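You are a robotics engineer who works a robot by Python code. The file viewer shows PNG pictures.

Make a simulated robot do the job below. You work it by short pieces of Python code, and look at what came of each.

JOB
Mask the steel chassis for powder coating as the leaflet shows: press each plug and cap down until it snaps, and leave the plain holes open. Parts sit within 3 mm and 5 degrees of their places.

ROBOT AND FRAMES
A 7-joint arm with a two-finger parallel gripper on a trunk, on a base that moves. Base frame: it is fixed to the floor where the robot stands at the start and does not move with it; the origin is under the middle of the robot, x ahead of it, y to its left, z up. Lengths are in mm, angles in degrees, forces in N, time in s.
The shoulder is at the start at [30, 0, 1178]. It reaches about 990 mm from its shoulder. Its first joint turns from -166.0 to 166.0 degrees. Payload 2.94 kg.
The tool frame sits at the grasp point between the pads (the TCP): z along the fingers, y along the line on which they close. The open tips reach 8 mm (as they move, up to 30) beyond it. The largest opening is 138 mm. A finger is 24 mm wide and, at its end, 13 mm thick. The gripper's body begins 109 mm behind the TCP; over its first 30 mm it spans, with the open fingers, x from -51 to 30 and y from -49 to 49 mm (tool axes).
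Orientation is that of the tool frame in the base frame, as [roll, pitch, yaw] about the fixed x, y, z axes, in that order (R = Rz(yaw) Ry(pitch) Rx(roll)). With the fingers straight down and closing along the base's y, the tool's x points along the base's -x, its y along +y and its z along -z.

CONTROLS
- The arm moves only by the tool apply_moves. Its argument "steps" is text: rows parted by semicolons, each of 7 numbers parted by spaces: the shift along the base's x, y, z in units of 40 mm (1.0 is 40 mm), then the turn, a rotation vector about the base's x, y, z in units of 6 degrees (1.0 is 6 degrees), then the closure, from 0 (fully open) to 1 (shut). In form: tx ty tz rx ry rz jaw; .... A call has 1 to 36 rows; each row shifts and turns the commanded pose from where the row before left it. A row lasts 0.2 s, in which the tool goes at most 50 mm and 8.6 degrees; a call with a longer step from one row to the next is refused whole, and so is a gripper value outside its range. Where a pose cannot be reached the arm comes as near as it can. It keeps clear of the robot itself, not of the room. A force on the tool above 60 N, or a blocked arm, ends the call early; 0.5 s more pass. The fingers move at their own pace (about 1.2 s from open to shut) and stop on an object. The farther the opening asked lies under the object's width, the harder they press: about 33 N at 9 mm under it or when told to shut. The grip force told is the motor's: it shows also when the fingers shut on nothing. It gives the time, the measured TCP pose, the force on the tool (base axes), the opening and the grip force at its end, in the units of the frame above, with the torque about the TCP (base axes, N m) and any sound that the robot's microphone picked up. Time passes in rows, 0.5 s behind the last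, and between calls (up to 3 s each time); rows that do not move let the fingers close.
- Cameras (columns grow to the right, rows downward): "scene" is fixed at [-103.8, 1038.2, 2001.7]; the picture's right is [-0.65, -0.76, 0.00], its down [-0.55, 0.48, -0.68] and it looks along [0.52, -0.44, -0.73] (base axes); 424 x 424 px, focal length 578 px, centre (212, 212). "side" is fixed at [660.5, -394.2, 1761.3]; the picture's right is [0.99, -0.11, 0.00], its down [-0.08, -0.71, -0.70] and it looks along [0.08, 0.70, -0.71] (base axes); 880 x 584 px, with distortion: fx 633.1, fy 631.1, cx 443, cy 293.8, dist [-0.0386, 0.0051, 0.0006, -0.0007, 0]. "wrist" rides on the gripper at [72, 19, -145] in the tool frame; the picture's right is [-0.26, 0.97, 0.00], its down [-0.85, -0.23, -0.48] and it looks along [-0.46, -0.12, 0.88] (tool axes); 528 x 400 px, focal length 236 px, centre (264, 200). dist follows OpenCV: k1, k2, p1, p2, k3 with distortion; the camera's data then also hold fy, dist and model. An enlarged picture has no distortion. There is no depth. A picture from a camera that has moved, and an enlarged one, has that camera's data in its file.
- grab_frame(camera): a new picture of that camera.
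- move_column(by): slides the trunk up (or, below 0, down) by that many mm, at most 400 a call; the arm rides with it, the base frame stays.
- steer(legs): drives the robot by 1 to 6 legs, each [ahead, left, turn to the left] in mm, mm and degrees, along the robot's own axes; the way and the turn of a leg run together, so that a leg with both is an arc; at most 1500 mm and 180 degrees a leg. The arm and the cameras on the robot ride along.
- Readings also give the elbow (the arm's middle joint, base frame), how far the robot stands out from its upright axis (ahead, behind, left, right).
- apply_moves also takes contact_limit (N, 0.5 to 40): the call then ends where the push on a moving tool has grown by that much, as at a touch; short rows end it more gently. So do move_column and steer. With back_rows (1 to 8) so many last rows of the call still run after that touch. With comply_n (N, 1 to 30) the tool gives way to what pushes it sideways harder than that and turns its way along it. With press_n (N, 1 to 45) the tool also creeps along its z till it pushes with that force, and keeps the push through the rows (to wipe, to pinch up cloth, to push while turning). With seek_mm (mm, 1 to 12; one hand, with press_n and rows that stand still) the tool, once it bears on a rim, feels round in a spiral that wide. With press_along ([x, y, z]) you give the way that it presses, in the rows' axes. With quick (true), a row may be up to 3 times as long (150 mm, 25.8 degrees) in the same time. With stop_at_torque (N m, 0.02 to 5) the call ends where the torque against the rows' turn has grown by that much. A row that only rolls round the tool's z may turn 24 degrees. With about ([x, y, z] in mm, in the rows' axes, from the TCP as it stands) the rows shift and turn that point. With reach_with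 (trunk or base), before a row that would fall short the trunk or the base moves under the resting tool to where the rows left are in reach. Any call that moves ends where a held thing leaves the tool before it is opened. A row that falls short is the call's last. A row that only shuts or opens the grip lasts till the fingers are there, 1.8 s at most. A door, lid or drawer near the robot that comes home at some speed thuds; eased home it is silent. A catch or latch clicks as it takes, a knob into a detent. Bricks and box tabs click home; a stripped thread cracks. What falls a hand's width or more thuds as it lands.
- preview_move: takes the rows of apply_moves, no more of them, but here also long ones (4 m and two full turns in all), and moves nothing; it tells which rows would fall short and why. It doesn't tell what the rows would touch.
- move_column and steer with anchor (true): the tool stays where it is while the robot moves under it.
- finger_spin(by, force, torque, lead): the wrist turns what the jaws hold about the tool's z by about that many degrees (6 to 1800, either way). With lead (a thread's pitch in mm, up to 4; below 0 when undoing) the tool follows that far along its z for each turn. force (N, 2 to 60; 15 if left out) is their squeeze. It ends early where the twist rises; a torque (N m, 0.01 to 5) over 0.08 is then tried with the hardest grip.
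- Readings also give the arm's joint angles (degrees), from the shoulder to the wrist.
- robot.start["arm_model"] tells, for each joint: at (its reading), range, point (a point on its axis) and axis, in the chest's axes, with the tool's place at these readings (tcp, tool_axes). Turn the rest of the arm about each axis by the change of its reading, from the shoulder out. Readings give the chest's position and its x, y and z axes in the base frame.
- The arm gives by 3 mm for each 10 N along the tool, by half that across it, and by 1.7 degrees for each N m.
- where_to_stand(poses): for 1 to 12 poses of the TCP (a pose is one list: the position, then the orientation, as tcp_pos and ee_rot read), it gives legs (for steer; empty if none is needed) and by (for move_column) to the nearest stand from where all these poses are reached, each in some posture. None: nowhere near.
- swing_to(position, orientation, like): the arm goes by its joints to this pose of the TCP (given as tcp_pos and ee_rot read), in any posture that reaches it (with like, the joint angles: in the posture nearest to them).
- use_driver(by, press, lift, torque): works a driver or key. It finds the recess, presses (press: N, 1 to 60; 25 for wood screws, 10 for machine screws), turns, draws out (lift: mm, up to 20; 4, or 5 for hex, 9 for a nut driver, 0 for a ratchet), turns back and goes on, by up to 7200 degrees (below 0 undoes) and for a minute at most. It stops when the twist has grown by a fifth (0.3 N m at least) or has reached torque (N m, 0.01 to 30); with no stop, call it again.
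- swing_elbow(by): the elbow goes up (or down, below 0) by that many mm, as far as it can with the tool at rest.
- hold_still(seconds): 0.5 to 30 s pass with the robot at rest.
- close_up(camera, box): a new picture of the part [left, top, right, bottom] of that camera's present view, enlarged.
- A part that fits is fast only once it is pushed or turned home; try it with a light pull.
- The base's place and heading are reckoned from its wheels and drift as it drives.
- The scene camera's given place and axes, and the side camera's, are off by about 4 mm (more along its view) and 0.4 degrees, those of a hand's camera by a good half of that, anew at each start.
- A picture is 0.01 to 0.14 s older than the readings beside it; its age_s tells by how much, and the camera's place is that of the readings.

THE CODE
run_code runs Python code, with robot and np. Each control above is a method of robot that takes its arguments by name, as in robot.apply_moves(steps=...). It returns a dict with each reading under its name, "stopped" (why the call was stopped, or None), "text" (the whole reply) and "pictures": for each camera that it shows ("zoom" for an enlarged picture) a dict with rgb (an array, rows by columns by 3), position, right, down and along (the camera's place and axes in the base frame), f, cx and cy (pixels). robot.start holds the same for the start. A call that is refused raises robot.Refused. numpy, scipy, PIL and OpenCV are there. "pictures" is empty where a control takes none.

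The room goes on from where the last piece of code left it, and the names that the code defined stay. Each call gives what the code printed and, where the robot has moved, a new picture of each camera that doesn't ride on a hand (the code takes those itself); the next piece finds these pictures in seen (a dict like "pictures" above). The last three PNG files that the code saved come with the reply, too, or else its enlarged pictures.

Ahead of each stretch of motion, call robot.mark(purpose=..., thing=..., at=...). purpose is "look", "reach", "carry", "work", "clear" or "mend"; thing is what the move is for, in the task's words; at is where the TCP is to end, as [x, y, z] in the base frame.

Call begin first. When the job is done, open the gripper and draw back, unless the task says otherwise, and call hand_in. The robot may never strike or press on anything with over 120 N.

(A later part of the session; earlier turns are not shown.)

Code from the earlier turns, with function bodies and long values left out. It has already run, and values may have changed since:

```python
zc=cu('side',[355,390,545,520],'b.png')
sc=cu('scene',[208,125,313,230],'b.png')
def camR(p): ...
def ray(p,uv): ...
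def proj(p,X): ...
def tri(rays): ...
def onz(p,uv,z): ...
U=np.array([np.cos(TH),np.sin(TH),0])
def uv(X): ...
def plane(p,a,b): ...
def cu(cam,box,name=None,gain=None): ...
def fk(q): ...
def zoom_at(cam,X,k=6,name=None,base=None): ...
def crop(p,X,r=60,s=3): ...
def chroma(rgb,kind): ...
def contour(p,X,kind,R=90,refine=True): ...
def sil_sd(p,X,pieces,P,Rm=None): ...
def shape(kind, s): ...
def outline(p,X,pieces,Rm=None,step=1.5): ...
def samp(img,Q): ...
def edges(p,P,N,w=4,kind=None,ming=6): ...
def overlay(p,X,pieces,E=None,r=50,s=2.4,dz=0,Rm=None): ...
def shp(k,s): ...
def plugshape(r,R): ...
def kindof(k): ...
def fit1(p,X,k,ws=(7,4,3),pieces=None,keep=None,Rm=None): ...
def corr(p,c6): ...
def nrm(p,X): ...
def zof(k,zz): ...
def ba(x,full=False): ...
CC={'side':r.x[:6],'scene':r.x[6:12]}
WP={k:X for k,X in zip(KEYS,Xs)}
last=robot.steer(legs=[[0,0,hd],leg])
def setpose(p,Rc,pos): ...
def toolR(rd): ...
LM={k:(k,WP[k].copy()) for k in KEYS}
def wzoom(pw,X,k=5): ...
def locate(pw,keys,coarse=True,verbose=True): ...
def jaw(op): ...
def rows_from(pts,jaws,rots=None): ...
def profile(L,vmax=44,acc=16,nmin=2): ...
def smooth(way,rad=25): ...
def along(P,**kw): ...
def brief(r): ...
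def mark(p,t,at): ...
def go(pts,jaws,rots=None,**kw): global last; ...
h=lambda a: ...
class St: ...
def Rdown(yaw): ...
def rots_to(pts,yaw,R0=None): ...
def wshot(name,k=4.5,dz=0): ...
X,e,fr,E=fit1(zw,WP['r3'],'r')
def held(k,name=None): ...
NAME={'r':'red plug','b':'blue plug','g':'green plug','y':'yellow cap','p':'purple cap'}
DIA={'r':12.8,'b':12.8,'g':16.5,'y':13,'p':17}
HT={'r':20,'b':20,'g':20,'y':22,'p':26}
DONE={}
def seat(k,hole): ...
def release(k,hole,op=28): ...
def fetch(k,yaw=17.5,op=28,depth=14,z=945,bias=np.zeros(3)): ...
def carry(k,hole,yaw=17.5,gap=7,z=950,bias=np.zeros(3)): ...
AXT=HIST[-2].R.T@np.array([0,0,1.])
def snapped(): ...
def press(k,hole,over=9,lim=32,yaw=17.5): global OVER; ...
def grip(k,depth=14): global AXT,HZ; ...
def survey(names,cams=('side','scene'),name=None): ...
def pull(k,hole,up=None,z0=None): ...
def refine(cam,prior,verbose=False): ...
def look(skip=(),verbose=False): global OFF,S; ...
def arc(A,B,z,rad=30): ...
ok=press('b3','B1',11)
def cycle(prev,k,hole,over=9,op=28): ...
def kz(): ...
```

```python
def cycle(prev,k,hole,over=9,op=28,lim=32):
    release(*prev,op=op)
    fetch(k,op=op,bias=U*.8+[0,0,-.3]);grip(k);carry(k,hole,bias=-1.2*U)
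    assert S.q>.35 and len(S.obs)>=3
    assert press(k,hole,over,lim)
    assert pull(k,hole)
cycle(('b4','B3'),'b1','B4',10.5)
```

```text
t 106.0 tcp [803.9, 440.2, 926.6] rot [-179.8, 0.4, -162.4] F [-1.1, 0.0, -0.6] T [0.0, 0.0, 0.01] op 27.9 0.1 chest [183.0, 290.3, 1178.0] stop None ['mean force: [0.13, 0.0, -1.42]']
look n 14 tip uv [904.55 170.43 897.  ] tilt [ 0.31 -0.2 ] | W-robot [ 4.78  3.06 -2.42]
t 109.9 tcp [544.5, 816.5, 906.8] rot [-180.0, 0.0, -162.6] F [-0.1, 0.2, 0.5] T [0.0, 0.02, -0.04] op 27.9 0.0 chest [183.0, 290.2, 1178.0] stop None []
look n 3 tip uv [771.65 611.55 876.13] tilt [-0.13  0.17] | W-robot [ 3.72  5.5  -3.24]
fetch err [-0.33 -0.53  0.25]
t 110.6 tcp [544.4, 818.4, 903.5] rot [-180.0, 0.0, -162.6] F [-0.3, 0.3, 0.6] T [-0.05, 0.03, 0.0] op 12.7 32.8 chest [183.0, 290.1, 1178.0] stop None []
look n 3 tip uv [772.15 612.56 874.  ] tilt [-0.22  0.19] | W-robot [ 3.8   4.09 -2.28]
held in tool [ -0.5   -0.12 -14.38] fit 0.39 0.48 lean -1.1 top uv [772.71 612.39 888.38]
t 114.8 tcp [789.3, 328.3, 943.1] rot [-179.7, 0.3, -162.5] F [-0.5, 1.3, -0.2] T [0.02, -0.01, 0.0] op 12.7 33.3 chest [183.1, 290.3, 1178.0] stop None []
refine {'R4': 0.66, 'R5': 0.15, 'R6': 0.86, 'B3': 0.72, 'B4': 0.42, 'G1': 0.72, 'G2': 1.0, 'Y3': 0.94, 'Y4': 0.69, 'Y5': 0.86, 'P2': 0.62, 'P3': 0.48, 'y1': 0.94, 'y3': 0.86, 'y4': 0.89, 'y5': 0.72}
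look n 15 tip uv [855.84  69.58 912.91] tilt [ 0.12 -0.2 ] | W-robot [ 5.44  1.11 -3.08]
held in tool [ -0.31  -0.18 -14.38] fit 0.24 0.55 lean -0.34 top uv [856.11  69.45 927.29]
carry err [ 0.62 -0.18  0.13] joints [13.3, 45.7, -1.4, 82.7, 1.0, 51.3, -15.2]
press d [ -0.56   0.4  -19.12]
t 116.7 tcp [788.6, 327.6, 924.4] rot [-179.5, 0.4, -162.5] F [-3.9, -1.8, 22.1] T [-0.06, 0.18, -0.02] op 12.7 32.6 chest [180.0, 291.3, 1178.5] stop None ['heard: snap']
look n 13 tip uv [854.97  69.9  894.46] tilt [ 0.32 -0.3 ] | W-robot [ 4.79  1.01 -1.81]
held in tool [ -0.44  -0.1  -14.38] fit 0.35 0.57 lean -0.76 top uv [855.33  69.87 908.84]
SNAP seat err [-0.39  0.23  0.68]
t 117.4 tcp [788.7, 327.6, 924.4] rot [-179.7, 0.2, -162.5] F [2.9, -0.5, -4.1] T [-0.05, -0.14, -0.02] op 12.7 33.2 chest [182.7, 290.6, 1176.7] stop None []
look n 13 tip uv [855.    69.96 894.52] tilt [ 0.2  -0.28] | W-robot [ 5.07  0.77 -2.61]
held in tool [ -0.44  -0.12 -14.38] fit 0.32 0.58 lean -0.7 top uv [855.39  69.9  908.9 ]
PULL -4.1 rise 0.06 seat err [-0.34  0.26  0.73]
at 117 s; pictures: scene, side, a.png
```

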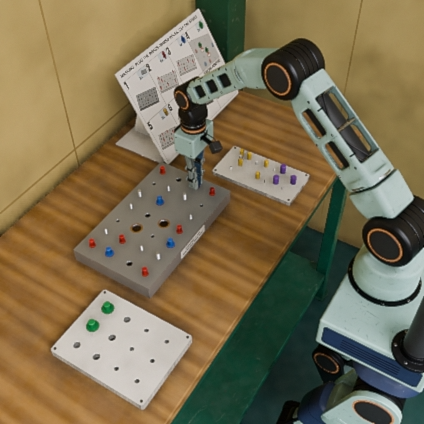

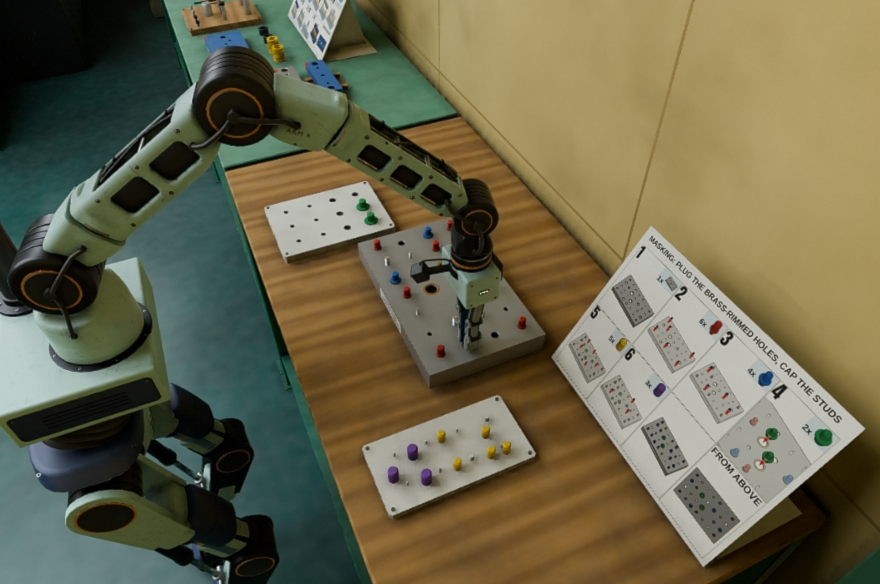

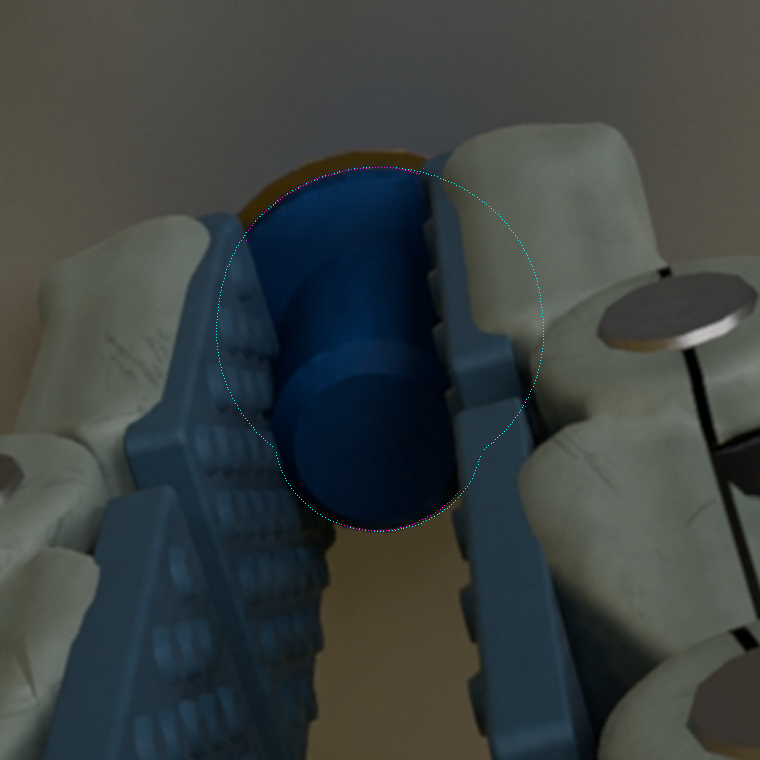

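```python
release('b1','B4');fetch('g1',op=32,bias=U*.8+[0,0,-.3]);grip('g1')
survey(['R5','R6','R2','R3','B1','B2','B3','B4'],name='c.png')
carry('g1','G1',gap=9,bias=-1.2*U)
za=corr(zoom_at('side',S.G-[0,0,10],10,'b.png'),CC['side'])
```

```text
t 118.4 tcp [788.2, 328.0, 924.5] rot [-179.6, 0.3, -162.5] F [0.2, -0.3, 0.0] T [-0.03, 0.0, -0.01] op 27.6 0.0 chest [183.4, 290.3, 1177.5] stop None ['mean force: [0.6, -0.74, -0.24]']
look n 14 tip uv [854.66  70.53 894.59] tilt [ 0.17 -0.25] | W-robot [ 5.07  0.8  -2.5 ]
t 122.4 tcp [613.7, 782.0, 905.4] rot [179.9, 0.2, -162.5] F [0.3, -0.2, -0.7] T [-0.04, 0.0, 0.01] op 31.5 0.0 chest [183.4, 290.4, 1177.5] stop None []
look n 7 tip uv [827.28 557.09 876.33] tilt [0.04 0.06] | W-robot [ 3.76  3.69 -2.87]
fetch err [0.45 0.67 0.45]
t 123.0 tcp [613.6, 782.9, 904.8] rot [179.9, 0.2, -162.5] F [0.1, 1.1, 1.4] T [0.0, -0.03, 0.02] op 16.5 32.6 chest [183.4, 290.4, 1177.5] stop None []
look n 6 tip uv [826.99 556.37 874.14] tilt [ 0.08 -0.01] | W-robot [ 2.79  3.56 -3.77]
held in tool [ -0.15  -0.3  -14.24] fit 0.33 0.59 lean -1.26 top uv [827.12 556.06 888.38]
R5 r1 side dxy [-0.09  0.61] or dz 0.62 q 0.83 3D 
R6 r4 side dxy [0.13 0.18] or dz 0.23 q 0.93 3D 
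R2 r6 side dxy [0.01 0.33] or dz 0.24 q 0.96 3D 
R3 r5 side dxy [0.18 0.52] or dz 0.47 q 0.93 | scene dxy [ 0.2  -0.17] or dz 0.29 q 0.73 3D [-0.03  0.08  0.4 ]
B1 b3 side dxy [0.18 0.47] or dz 0.42 q 1.00 | scene dxy [ 0.27 -0.21] or dz 0.40 q 0.90 3D [0.   0.03 0.41]
B2 b2 side dxy [0.16 0.56] or dz 0.55 q 0.99 | scene dxy [ 0.19 -0.28] or dz 0.39 q 0.85 3D [-0.04  0.05  0.49]
B3 b4 side dxy [0.17 0.55] or dz 0.57 q 1.00 3D 
B4 b1 side dxy [0.1  0.49] or dz 0.55 q 0.99 3D 
t 126.1 tcp [772.3, 540.6, 944.6] rot [-179.8, -0.2, -162.3] F [-0.3, -0.6, -0.2] T [-0.01, -0.01, -0.02] op 16.5 33.0 chest [183.3, 290.4, 1177.5] stop None []
refine {'R2': 0.81, 'R3': 0.67, 'R4': 0.55, 'R6': 0.99, 'B1': 0.78, 'B2': 0.85, 'B3': 0.93, 'B4': 0.92, 'G1': 0.43, 'G2': 1.0, 'Y1': 0.68, 'Y2': 0.33, 'Y3': 0.11, 'Y4': 0.9, 'Y5': 0.59, 'P2': 0.58, 'P3': 0.68}
look n 16 tip uv [904.81 277.01 915.34] tilt [-0.25  0.01] | W-robot [ 4.74  2.34 -2.61]
held in tool [  0.    -0.14 -14.24] fit 0.29 0.77 lean -0.31 top uv [904.86 276.86 929.57]
carry err [-0.49 -0.46  0.41] joints [-6.1, 50.5, -0.1, 72.7, 0.0, 56.9, 5.7]
at 126 s; pictures: scene, side, c.png, a.png, b.png
```

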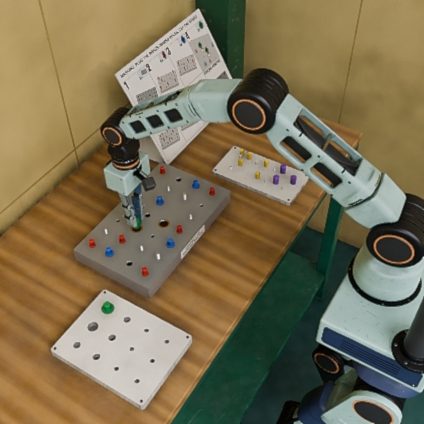

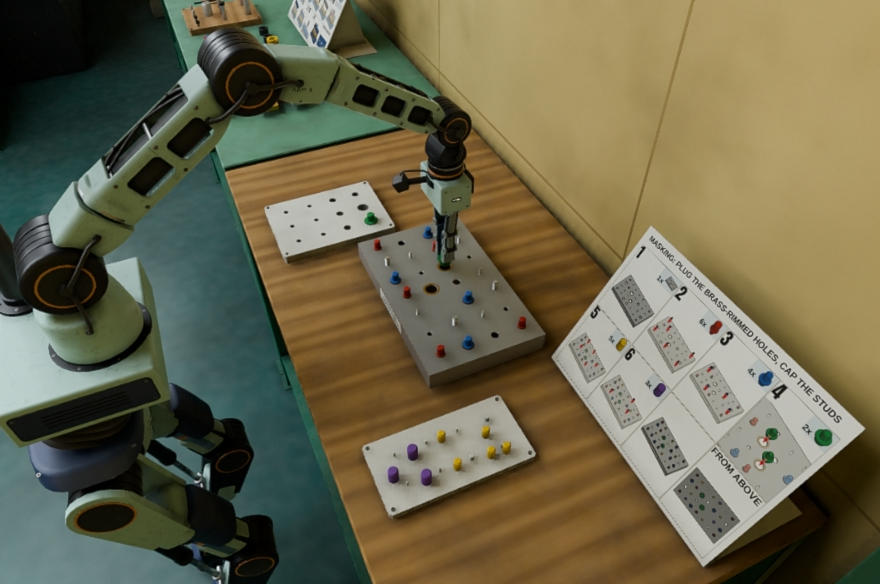

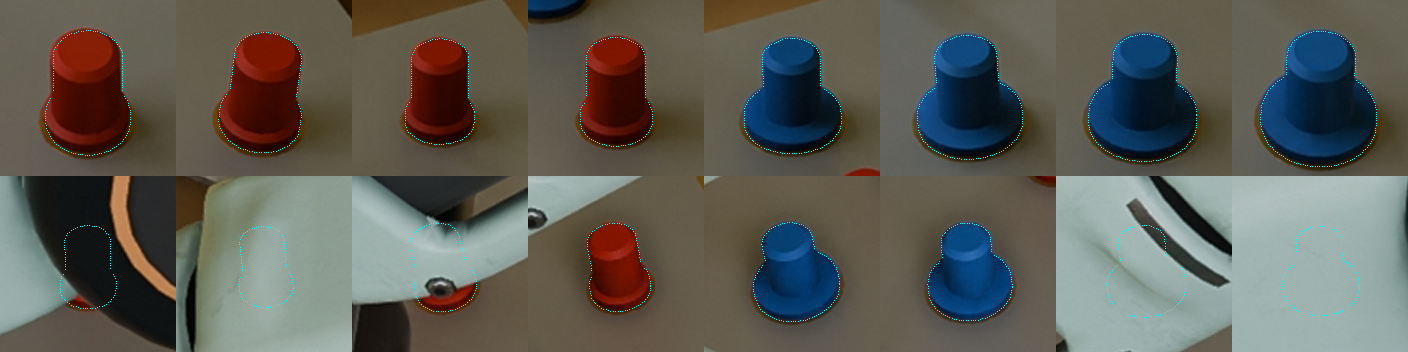

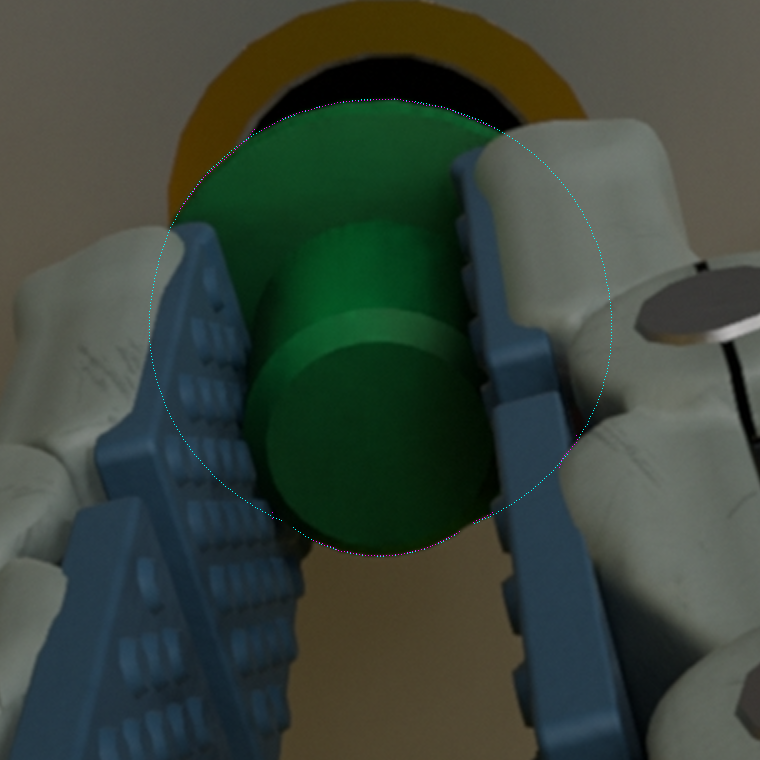

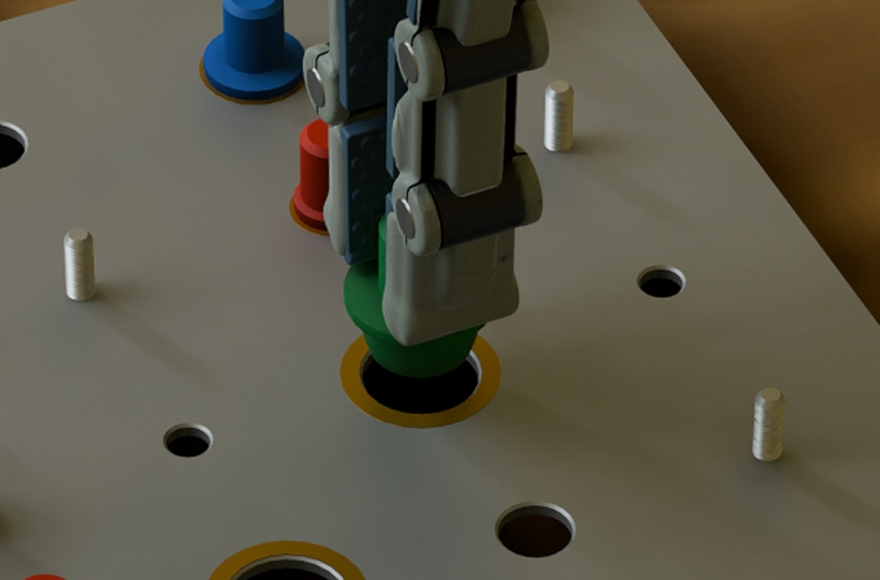

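```python
for n in DONE: LM[n]=(DONE[n],seat(DONE[n],n)+[0,0,.3])
def release(k,hole,op=28):
    mark('clear',NAME[k[0]],S.tcp)
    go(np.array([S.G,S.G]),jaw(op))
    LM[hole]=(k,seat(k,hole)+[0,0,.3]);DONE[hole]=k
    assert last['opening']>DIA[k[0]]+6
    look()
ok=press('g1','G1',13,38)
if ok: assert pull('g1','G1')
```

```text
press d [  0.74   0.28 -21.41]
t 128.3 tcp [772.4, 541.2, 924.6] rot [179.9, 0.1, -162.4] F [-3.1, -1.2, 24.1] T [-0.03, 0.14, 0.02] op 16.5 32.6 chest [180.3, 290.3, 1177.9] stop None ['heard: snap']
look n 14 tip uv [905.25 277.59 894.55] tilt [0.11 0.17] | W-robot [ 5.25  3.43 -2.02]
held in tool [ -0.17  -0.26 -14.24] fit 0.33 0.57 lean -1.25 top uv [905.39 277.28 908.79]
SNAP seat err [-0.04  0.12  0.63]
t 128.9 tcp [772.5, 541.3, 924.6] rot [-180.0, 0.0, -162.5] F [0.6, -1.1, -2.0] T [0.02, -0.11, -0.05] op 16.5 32.7 chest [183.5, 291.0, 1177.3] stop None []
look n 14 tip uv [905.28 277.61 894.51] tilt [-0.06 -0.02] | W-robot [ 4.23  2.38 -3.16]
held in tool [ -0.17  -0.26 -14.24] fit 0.39 0.56 lean -1.26 top uv [905.47 277.35 908.74]
PULL -2.0 rise -0.05 seat err [0.03 0.19 0.58]
at 129 s; pictures: scene, side, a.png
```

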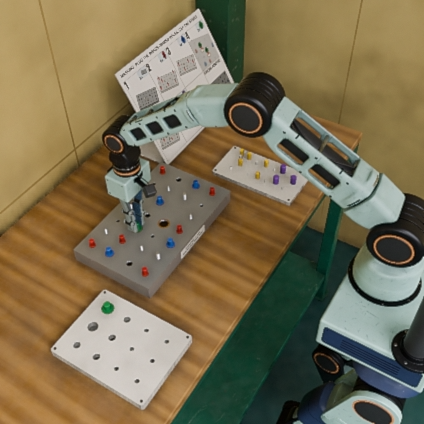

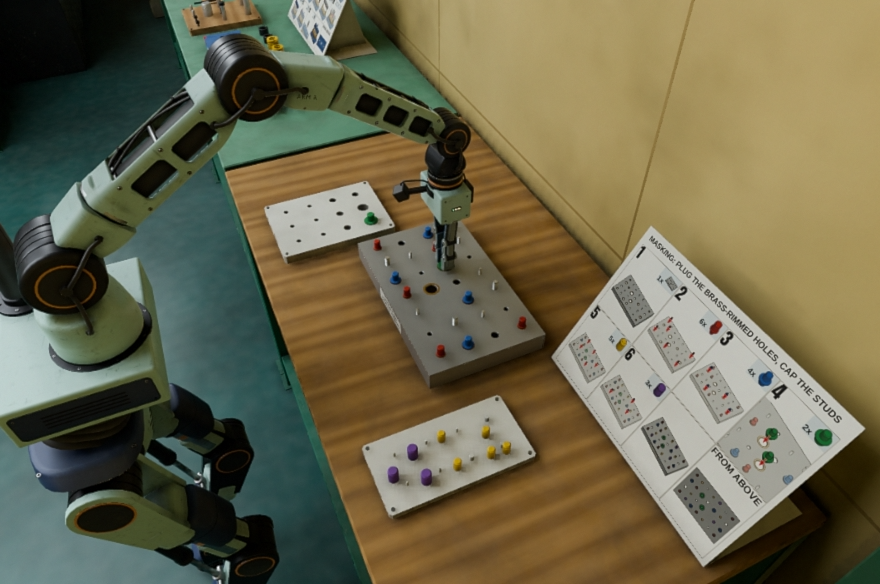

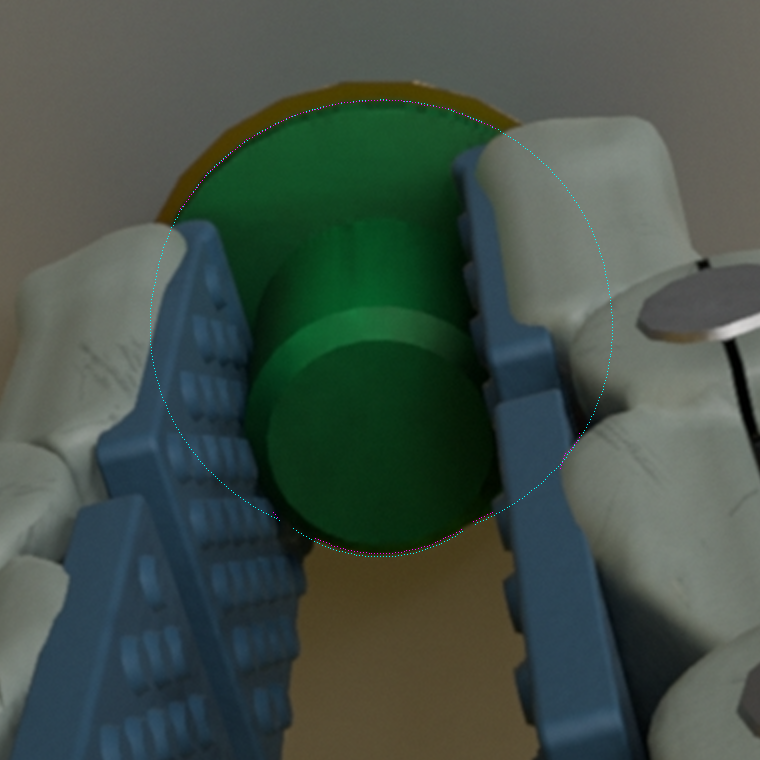

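```python
cycle(('g1','G1'),'g2','G2',12,op=32,lim=38)
zcc=corr(zc,CC['side']);scc=corr(sc,CC['scene'])
for a,b in (((601,119),(93,167)),((470,171),(160,193)),((333,225),(229,220)),((192,280),(299,248)),((535,291),(197,149)),((394,349),(265,174)),((670,235),(131,122)),((249,408),(335,202))):
    X,e=tri([ray(zcc,a),ray(scc,b)]);print('peg',uv(X),e)
survey(['y1','y2','y3','y4','y5','p1','p2','p3'])
```

```text
t 129.5 tcp [772.2, 541.6, 925.6] rot [-179.9, 0.0, -162.5] F [1.3, 0.1, -0.2] T [-0.01, 0.03, 0.01] op 32.2 0.0 chest [183.2, 291.0, 1177.8] stop None ['mean force: [0.36, -0.06, -0.88]']
look n 14 tip uv [904.77 278.1  896.39] tilt [-0.05 -0.01] | W-robot [ 4.94  2.66 -2.12]
t 132.4 tcp [630.7, 729.2, 904.7] rot [-179.9, -0.1, -162.5] F [-0.3, 0.2, 0.6] T [-0.01, -0.01, -0.01] op 32.2 0.0 chest [183.2, 291.0, 1177.8] stop None []
look n 7 tip uv [827.15 500.97 875.3 ] tilt [-0.16 -0.06] | W-robot [ 4.23  4.27 -2.96]
fetch err [ 0.69 -0.2  -0.58]
t 133.0 tcp [631.1, 728.7, 904.0] rot [-179.9, 0.0, -162.5] F [0.8, -0.4, 1.0] T [-0.01, 0.02, -0.02] op 16.3 32.5 chest [183.1, 290.9, 1177.8] stop None []
look n 6 tip uv [826.77 501.29 874.28] tilt [-0.17 -0.06] | W-robot [ 4.5   3.59 -1.73]
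held in tool [  0.11  -0.25 -14.1 ] fit 0.37 0.59 lean -0.95 top uv [826.7  501.06 888.38]
t 136.0 tcp [738.3, 479.6, 942.9] rot [-179.9, -0.2, -162.3] F [0.0, 0.6, 0.0] T [-0.02, -0.01, 0.01] op 16.3 33.1 chest [183.2, 291.0, 1177.8] stop None []
refine {'R1': 0.8, 'R2': 0.88, 'R3': 0.88, 'R4': 0.23, 'R5': 0.56, 'R6': 0.94, 'B1': 0.92, 'B2': 1.0, 'B4': 0.97, 'G1': 0.58, 'G2': 0.41, 'Y1': 0.81, 'Y2': 0.67, 'Y3': 0.53, 'Y4': 0.69, 'Y5': 0.56, 'P1': 0.49, 'P2': 0.63, 'P3': 0.49}
look n 18 tip uv [853.39 229.57 912.82] tilt [-0.15 -0.06] | W-robot [ 4.39  1.54 -2.25]
held in tool [  0.24  -0.16 -14.1 ] fit 0.23 0.74 lean -0.18 top uv [853.18 229.42 926.92]
carry err [-0.58  0.88 -0.24] joints [-2.1, 43.0, -0.6, 88.0, 0.4, 49.1, 1.1]
press d [  0.66  -0.99 -18.76]
t 138.1 tcp [737.9, 478.9, 923.8] rot [179.8, 0.5, -162.5] F [-2.5, 0.5, 24.8] T [-0.01, 0.13, -0.03] op 16.3 32.6 chest [179.9, 290.0, 1177.5] stop None ['heard: snap']
look n 17 tip uv [854.   228.65 894.48] tilt [0.39 0.14] | W-robot [ 4.47  2.27 -2.45]
held in tool [  0.12  -0.25 -14.1 ] fit 0.41 0.73 lean -0.62 top uv [853.78 228.37 908.58]
SNAP seat err [-0.07 -0.06  0.41]
t 138.8 tcp [738.1, 478.9, 923.9] rot [-180.0, 0.0, -162.5] F [-0.5, 1.9, -3.9] T [0.1, 0.01, 0.0] op 16.3 33.0 chest [183.4, 291.1, 1177.1] stop None []
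look n 17 tip uv [854.08 228.67 894.57] tilt [0.07 0.18] | W-robot [ 4.18  2.12 -2.52]
held in tool [  0.13  -0.24 -14.1 ] fit 0.37 0.75 lean -0.5 top uv [853.93 228.39 908.68]
PULL -3.9 rise 0.1 seat err [ 0.08 -0.05  0.51]
peg [822.62 -68.72 868.82] [0.4, 0.4]
peg [767.92 -68.81 869.08] [0.4, 0.4]
peg [712.69 -68.71 869.32] [0.6, 0.6]
peg [657.79 -68.27 869.37] [0.8, 0.8]
peg [ 767.5  -123.5   868.81] [0.3, 0.3]
peg [ 712.29 -123.62  869.63] [0.7, 0.7]
peg [ 822.21 -124.    869.88] [0.4, 0.4]
peg [ 657.05 -123.06  869.16] [0.4, 0.4]
y1 y1 side dxy [0.06 0.09] or dz 0.17 q 0.99 | scene dxy [0.15 0.11] or dz -0.03 q 0.99 3D [ 0.11  0.11 -0.01]
y2 y2 side dxy [0.06 0.11] or dz 0.22 q 1.00 | scene dxy [0.19 0.16] or dz -0.06 q 1.00 3D [ 0.13  0.15 -0.03]
y3 y3 side dxy [0.13 0.22] or dz 0.40 q 0.98 | scene dxy [0.1  0.14] or dz -0.07 q 1.00 3D [0.09 0.19 0.05]
y4 y4 side dxy [0.04 0.13] or dz 0.21 q 0.97 | scene dxy [0.11 0.13] or dz -0.06 q 0.97 3D [0.07 0.14 0.  ]
y5 y5 side dxy [0.02 0.04] or dz 0.08 q 1.00 | scene dxy [ 0.22 -0.15] or dz 0.20 q 0.82 3D [0.06 0.   0.12]
p1 p1 side dxy [0.05 0.13] or dz 0.23 q 1.00 | scene dxy [ 0.13 -0.03] or dz 0.07 q 1.00 3D [0.05 0.08 0.1 ]
p2 p2 side dxy [0.05 0.13] or dz 0.25 q 1.00 | scene dxy [ 0.18 -0.06] or dz 0.11 q 1.00 3D [0.08 0.08 0.13]
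p3 p3 side dxy [0.04 0.01] or dz 0.04 q 1.00 | scene dxy [ 0.2 -0.3] or dz 0.32 q 1.00 3D [ 0.05 -0.08  0.21]
at 139 s; pictures: scene, side, a.png
```

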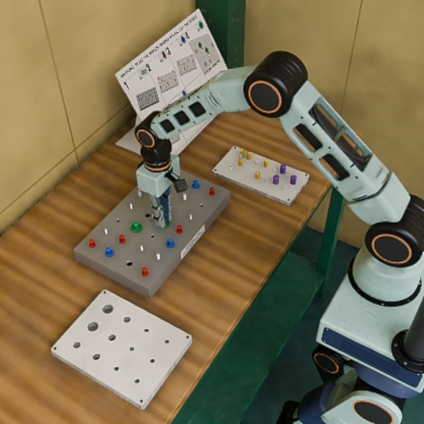

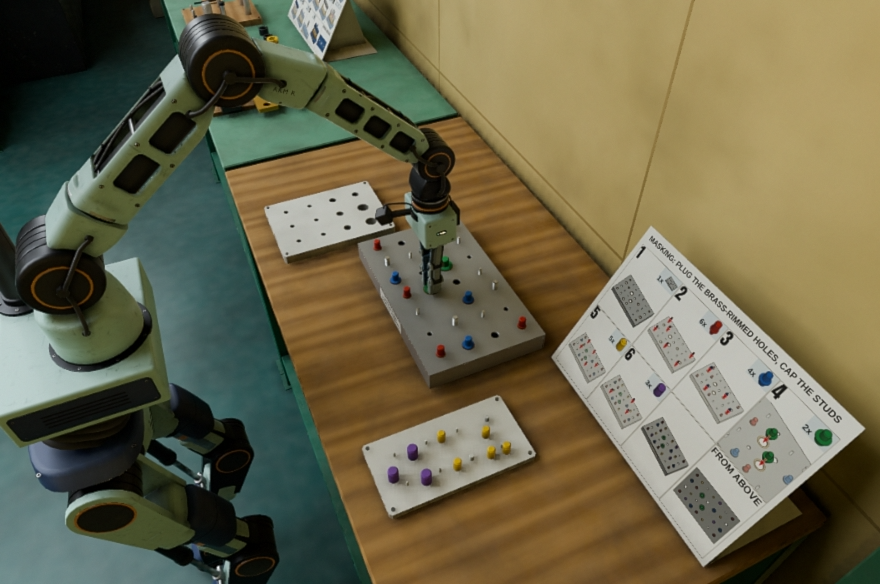

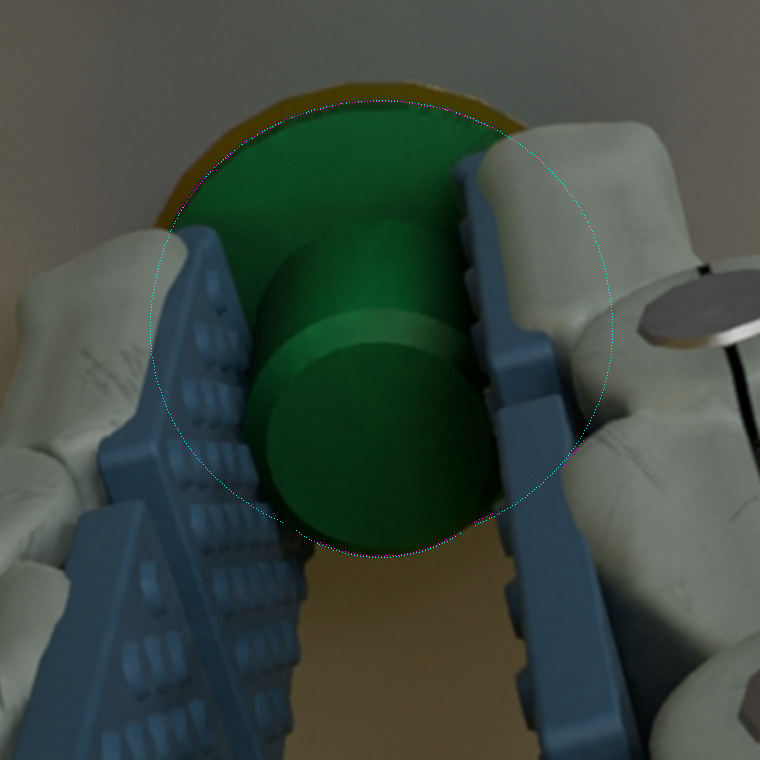

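```python
release('g2','G2',op=30);fetch('y1',op=30,depth=15,bias=U*.5);zw=wshot('c.png');grip('y1',15)
carry('y1','Y4',gap=6,bias=-.8*U)
za=corr(zoom_at('side',S.G-[0,0,10],10,'b.png'),CC['side'])
```

```text
t 139.8 tcp [738.3, 478.9, 924.2] rot [-180.0, 0.1, -162.5] F [-1.0, -0.3, -0.8] T [-0.01, -0.02, -0.01] op 30.1 0.2 chest [183.1, 290.8, 1177.6] stop None ['mean force: [-0.06, 0.46, -0.12]']
look n 18 tip uv [854.36 228.56 894.91] tilt [0.07 0.18] | W-robot [ 4.27  2.08 -2.53]
t 142.9 tcp [722.1, 156.1, 899.8] rot [-180.0, 0.0, -162.5] F [-0.4, -0.4, 0.6] T [0.0, 0.04, -0.02] op 30.1 0.2 chest [183.2, 290.8, 1177.6] stop None []
look n 9 tip uv [738.26 -74.05 870.49] tilt [0.09 0.23] | W-robot [ 4.09  1.72 -2.95]
fetch err [ 0.71 -0.97  1.61]
t 143.6 tcp [721.3, 158.8, 896.9] rot [179.9, 0.0, -162.5] F [-0.6, -0.2, -0.6] T [-0.02, -0.01, -0.02] op 12.4 32.6 chest [183.1, 290.8, 1177.6] stop None []
look n 7 tip uv [737.74 -72.94 867.8 ] tilt [0.06 0.23] | W-robot [ 4.24  1.14 -2.71]
held in tool [ -0.21  -0.4  -14.57] fit 0.13 0.92 lean -0.03 top uv [737.93 -73.4  882.38]
t 146.6 tcp [702.0, 415.0, 945.8] rot [179.9, 0.2, -162.5] F [0.0, -0.2, -0.2] T [-0.01, 0.01, -0.04] op 12.4 33.3 chest [183.1, 290.8, 1177.6] stop None []
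refine {'R2': 0.96, 'R3': 0.91, 'R4': 0.65, 'R5': 0.58, 'B1': 0.98, 'B2': 0.73, 'B3': 0.93, 'B4': 0.95, 'G1': 0.88, 'G2': 0.54, 'Y1': 0.9, 'Y2': 0.77, 'Y4': 0.23, 'Y5': 0.21, 'P1': 0.73, 'P2': 0.45, 'P3': 0.11, 'y3': 0.94}
look n 15 tip uv [800.44 179.2  916.65] tilt [0.02 0.21] | W-robot [ 4.94  1.55 -0.82]
held in tool [ -0.19  -0.38 -14.57] fit 0.11 0.93 lean -0.09 top uv [800.63 178.76 931.22]
carry err [-2.6   1.15 -0.95] joints [3.9, 36.1, -0.2, 100.6, 0.4, 43.2, -4.6]
at 147 s; pictures: scene, side, c.png, a.png, b.png
```

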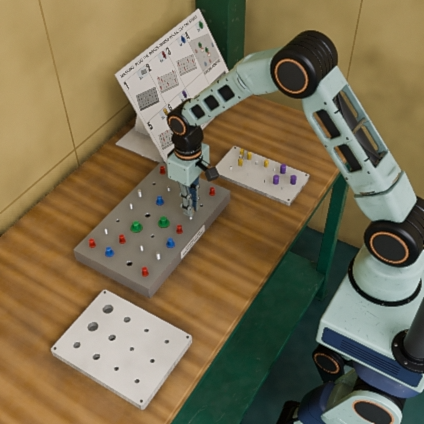

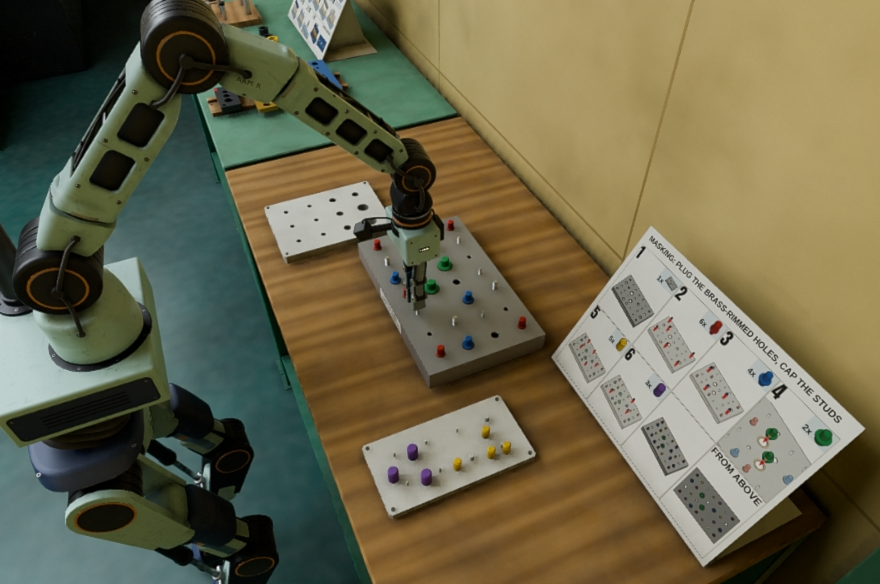

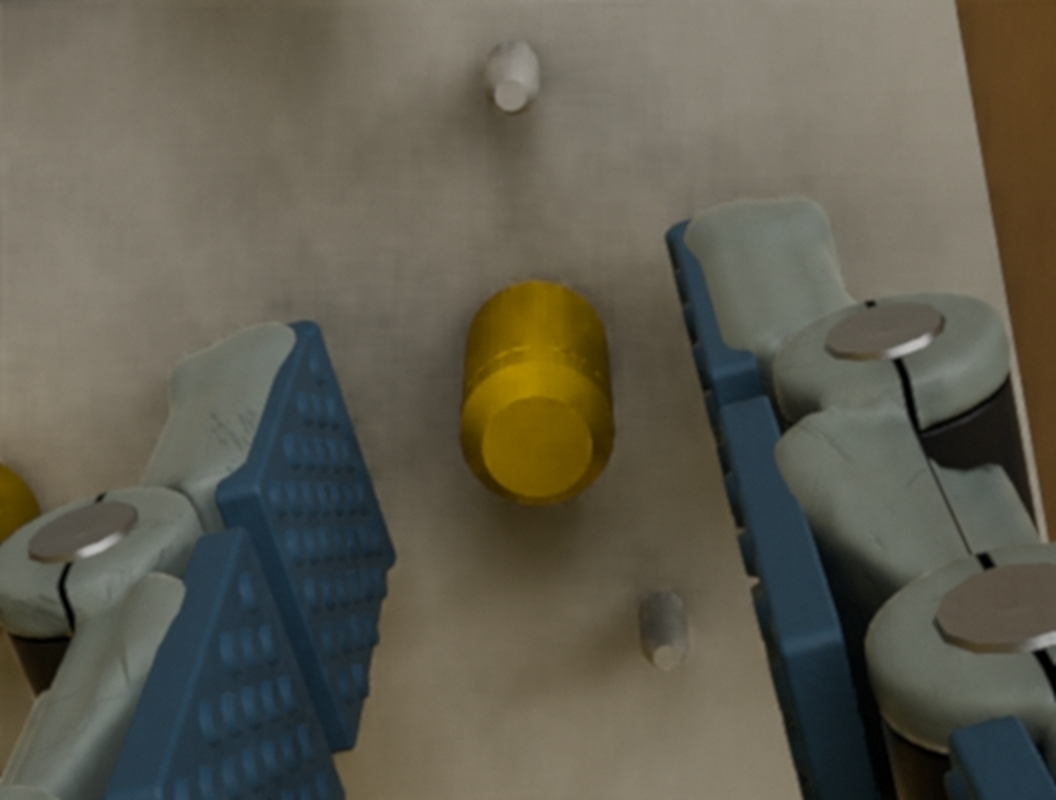

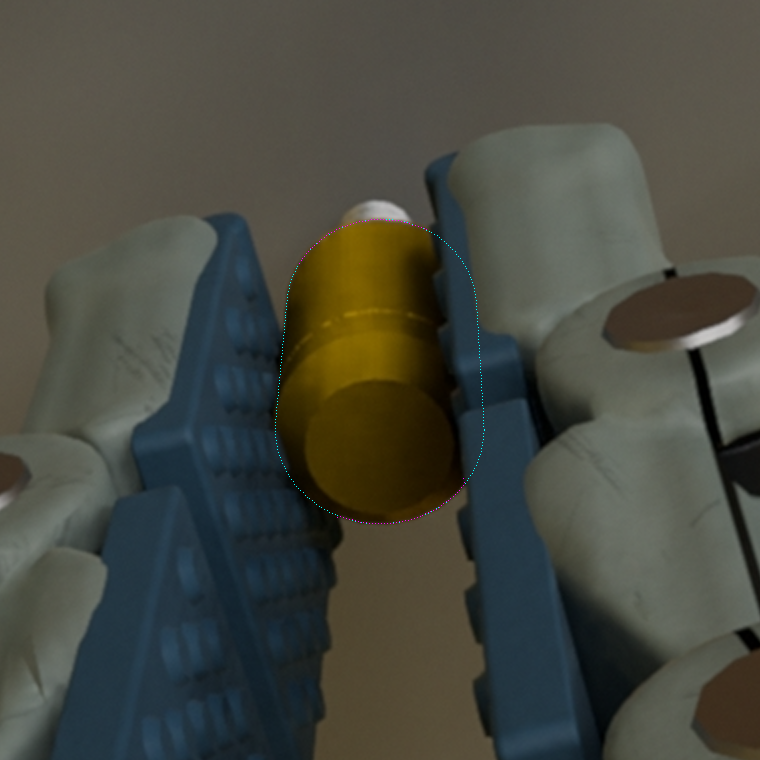

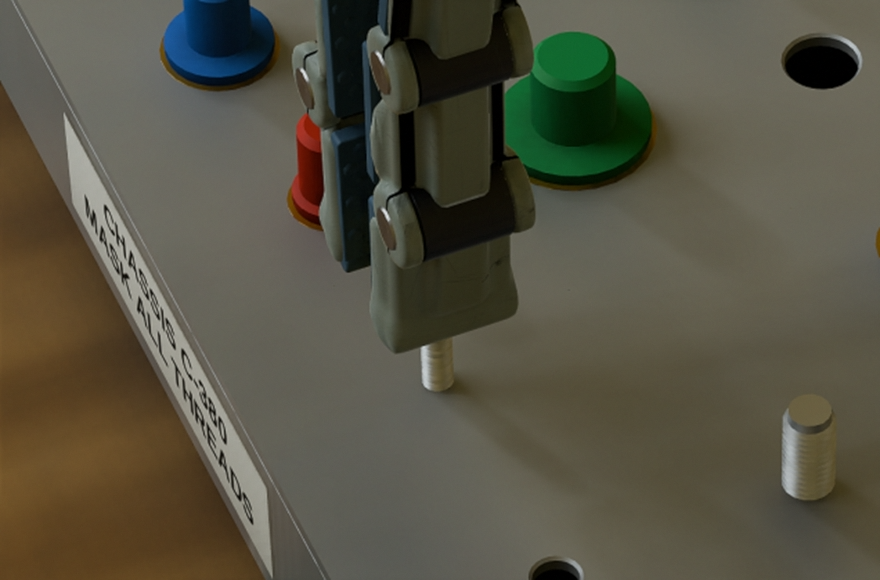

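```python
def capd(k,hole):
    st=seat(k,hole);bot=S.top-HT[k[0]]*(S.R@AXT)
    return np.r_[(st-bot)[:2],st[2]-S.top[2]],bot[2]-WP[hole][2]
def centre(k,hole):
    d,gap=capd(k,hole);print('d',uv(d),'gap',gap)
    if np.linalg.norm(d[:2])<1.0: return
    dz=-max(gap-2,0)
    mark('carry',NAME[k[0]],S.tcp+[d[0],d[1],dz])
    go(S.G+np.array([[0,0,0],[.65*d[0],.65*d[1],dz*.5],[d[0],d[1],dz]]),1.0);look();held(k,'a.png')
    d,gap=capd(k,hole);print('d',uv(d),'gap',gap)
centre('y1','Y4')
d,gap=capd('y1','Y4');assert np.linalg.norm(d[:2])<1.3
zs=np.r_[0,-1,-3,-6,-10,-14,d[2]];fr=np.r_[0,np.ones(6)]
mark('work','yellow cap',S.tcp+d)
go(S.G+np.c_[fr*d[0],fr*d[1],zs],1.0,contact_limit=12);look();held('y1','a.png');print(uv(S.top-seat('y1','Y4')))
```

```text
d [  2.64  -1.12 -21.05] gap 5.050279300357829
t 147.3 tcp [707.1, 414.8, 942.8] rot [179.9, 0.1, -162.5] F [0.0, 0.1, 1.3] T [0.0, 0.03, -0.03] op 12.4 32.4 chest [183.2, 290.8, 1177.6] stop None []
look n 16 tip uv [804.1  177.01 914.26] tilt [-0.02  0.22] | W-robot [ 3.08  2.22 -1.48]
held in tool [ -0.19  -0.39 -14.57] fit 0.13 0.92 lean -0.05 top uv [804.29 176.56 928.83]
d [ -1.01   1.08 -18.67] gap 2.6661721072339333
Traceback (most recent call last):
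  File "code46", line 13, in <module>
    d,gap=capd('y1','Y4');assert np.linalg.norm(d[:2])<1.3
                                 ^^^^^^^^^^^^^^^^^^^^^^^^^
AssertionError
at 147 s; pictures: scene, side, a.png
```

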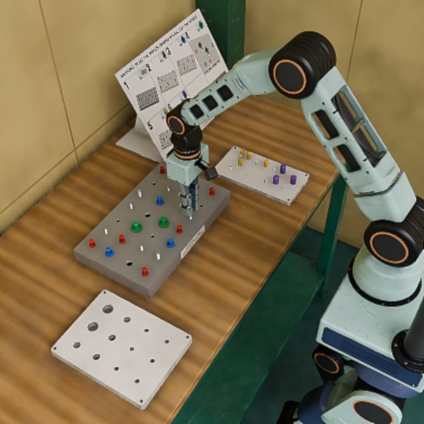

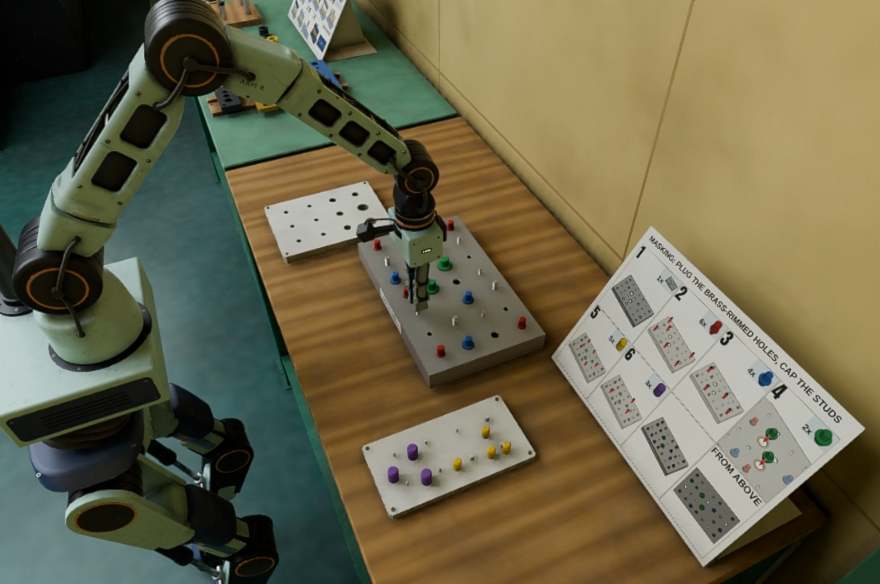

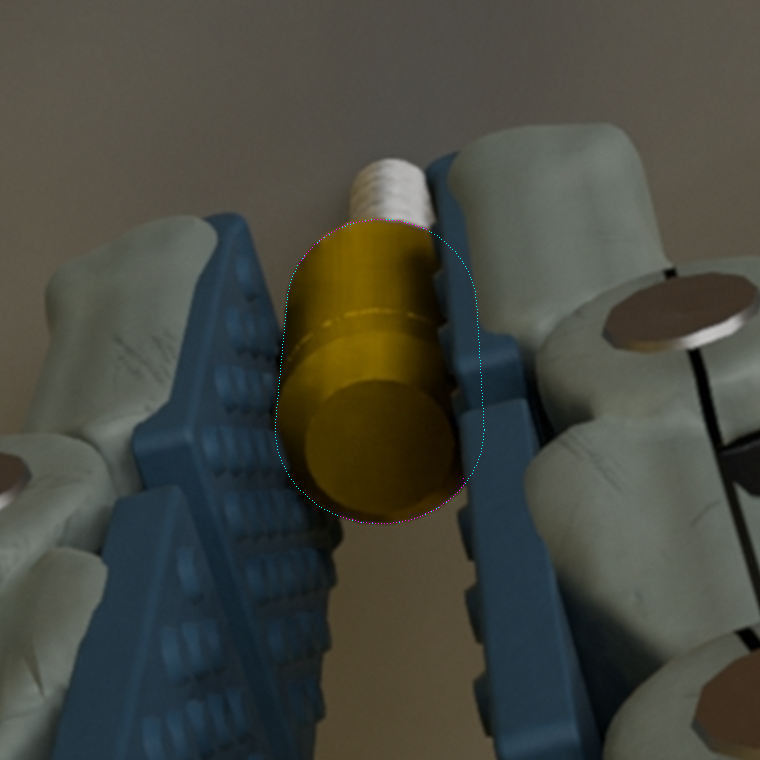

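```python
d,gap=capd('y1','Y4');d[:2]*=.6
zs=np.r_[0,-1.2,-3.5,-6.5,-10,-14,d[2]];fr=np.r_[0,np.ones(6)]
mark('work','yellow cap',S.tcp+d)
go(S.G+np.c_[fr*d[0],fr*d[1],zs],1.0,contact_limit=12);look();held('y1','a.png');print(uv(S.top-seat('y1','Y4')))
```

```text
t 148.9 tcp [706.4, 415.3, 926.4] rot [179.9, 0.2, -162.5] F [-0.6, -0.8, 1.7] T [0.0, 0.03, -0.02] op 12.4 32.8 chest [183.0, 290.7, 1177.6] stop None []
look n 13 tip uv [803.28 177.99 896.61] tilt [0.13 0.16] | W-robot [ 4.08  3.09 -2.55]
held in tool [ -0.19  -0.38 -14.57] fit 0.11 0.92 lean 0.03 top uv [803.44 177.57 911.18]
[ 0.19 -0.07  1.01]
at 149 s; pictures: scene, side, a.png
```

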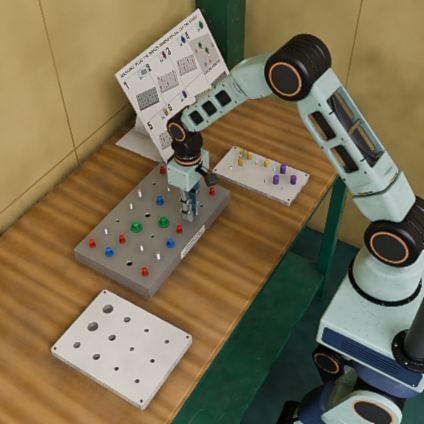

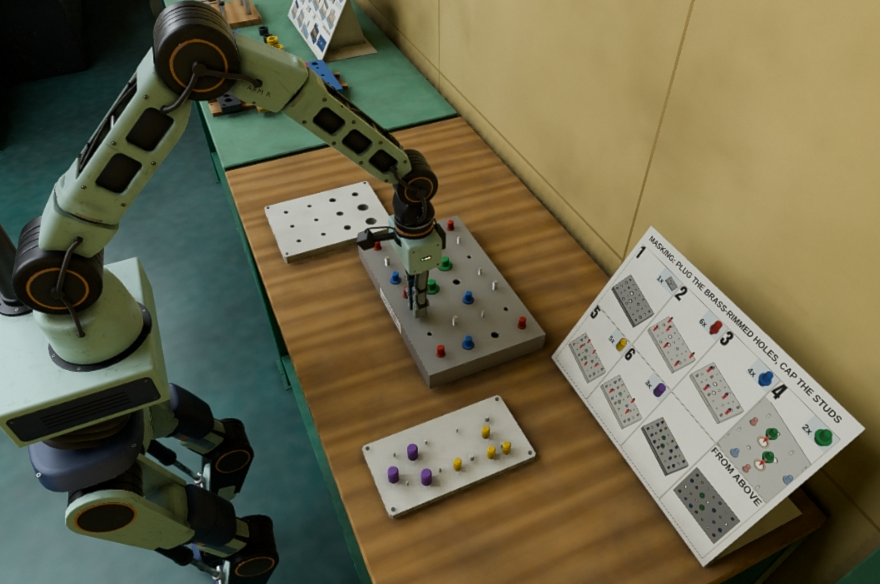

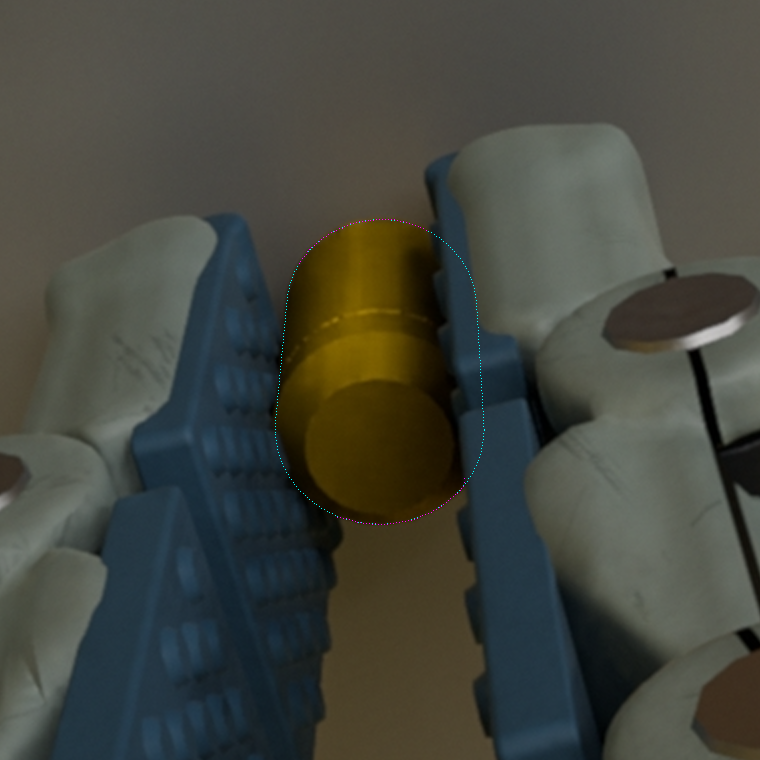

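```python
mark('work','yellow cap',S.tcp-[0,0,1])
go(S.G+np.outer([0,-3.5,-7],[0,0,1]),1.0,contact_limit=30);sn=snapped();look();held('y1','a.png');print(sn,uv(S.top-seat('y1','Y4')))
```

```text
t 149.5 tcp [706.5, 415.6, 925.1] rot [-180.0, 0.1, -162.4] F [-2.1, -0.4, 16.1] T [0.08, 0.04, 0.03] op 12.4 32.9 chest [181.7, 289.4, 1178.8] stop None ['heard: snap']
look n 13 tip uv [803.38 177.9  895.47] tilt [ 0.02 -0.08] | W-robot [ 4.49  1.54 -2.52]
held in tool [ -0.21  -0.38 -14.57] fit 0.11 0.92 lean -0.01 top uv [803.58 177.54 910.04]
True [ 0.33 -0.1  -0.13]
at 150 s; pictures: scene, side, a.png
```

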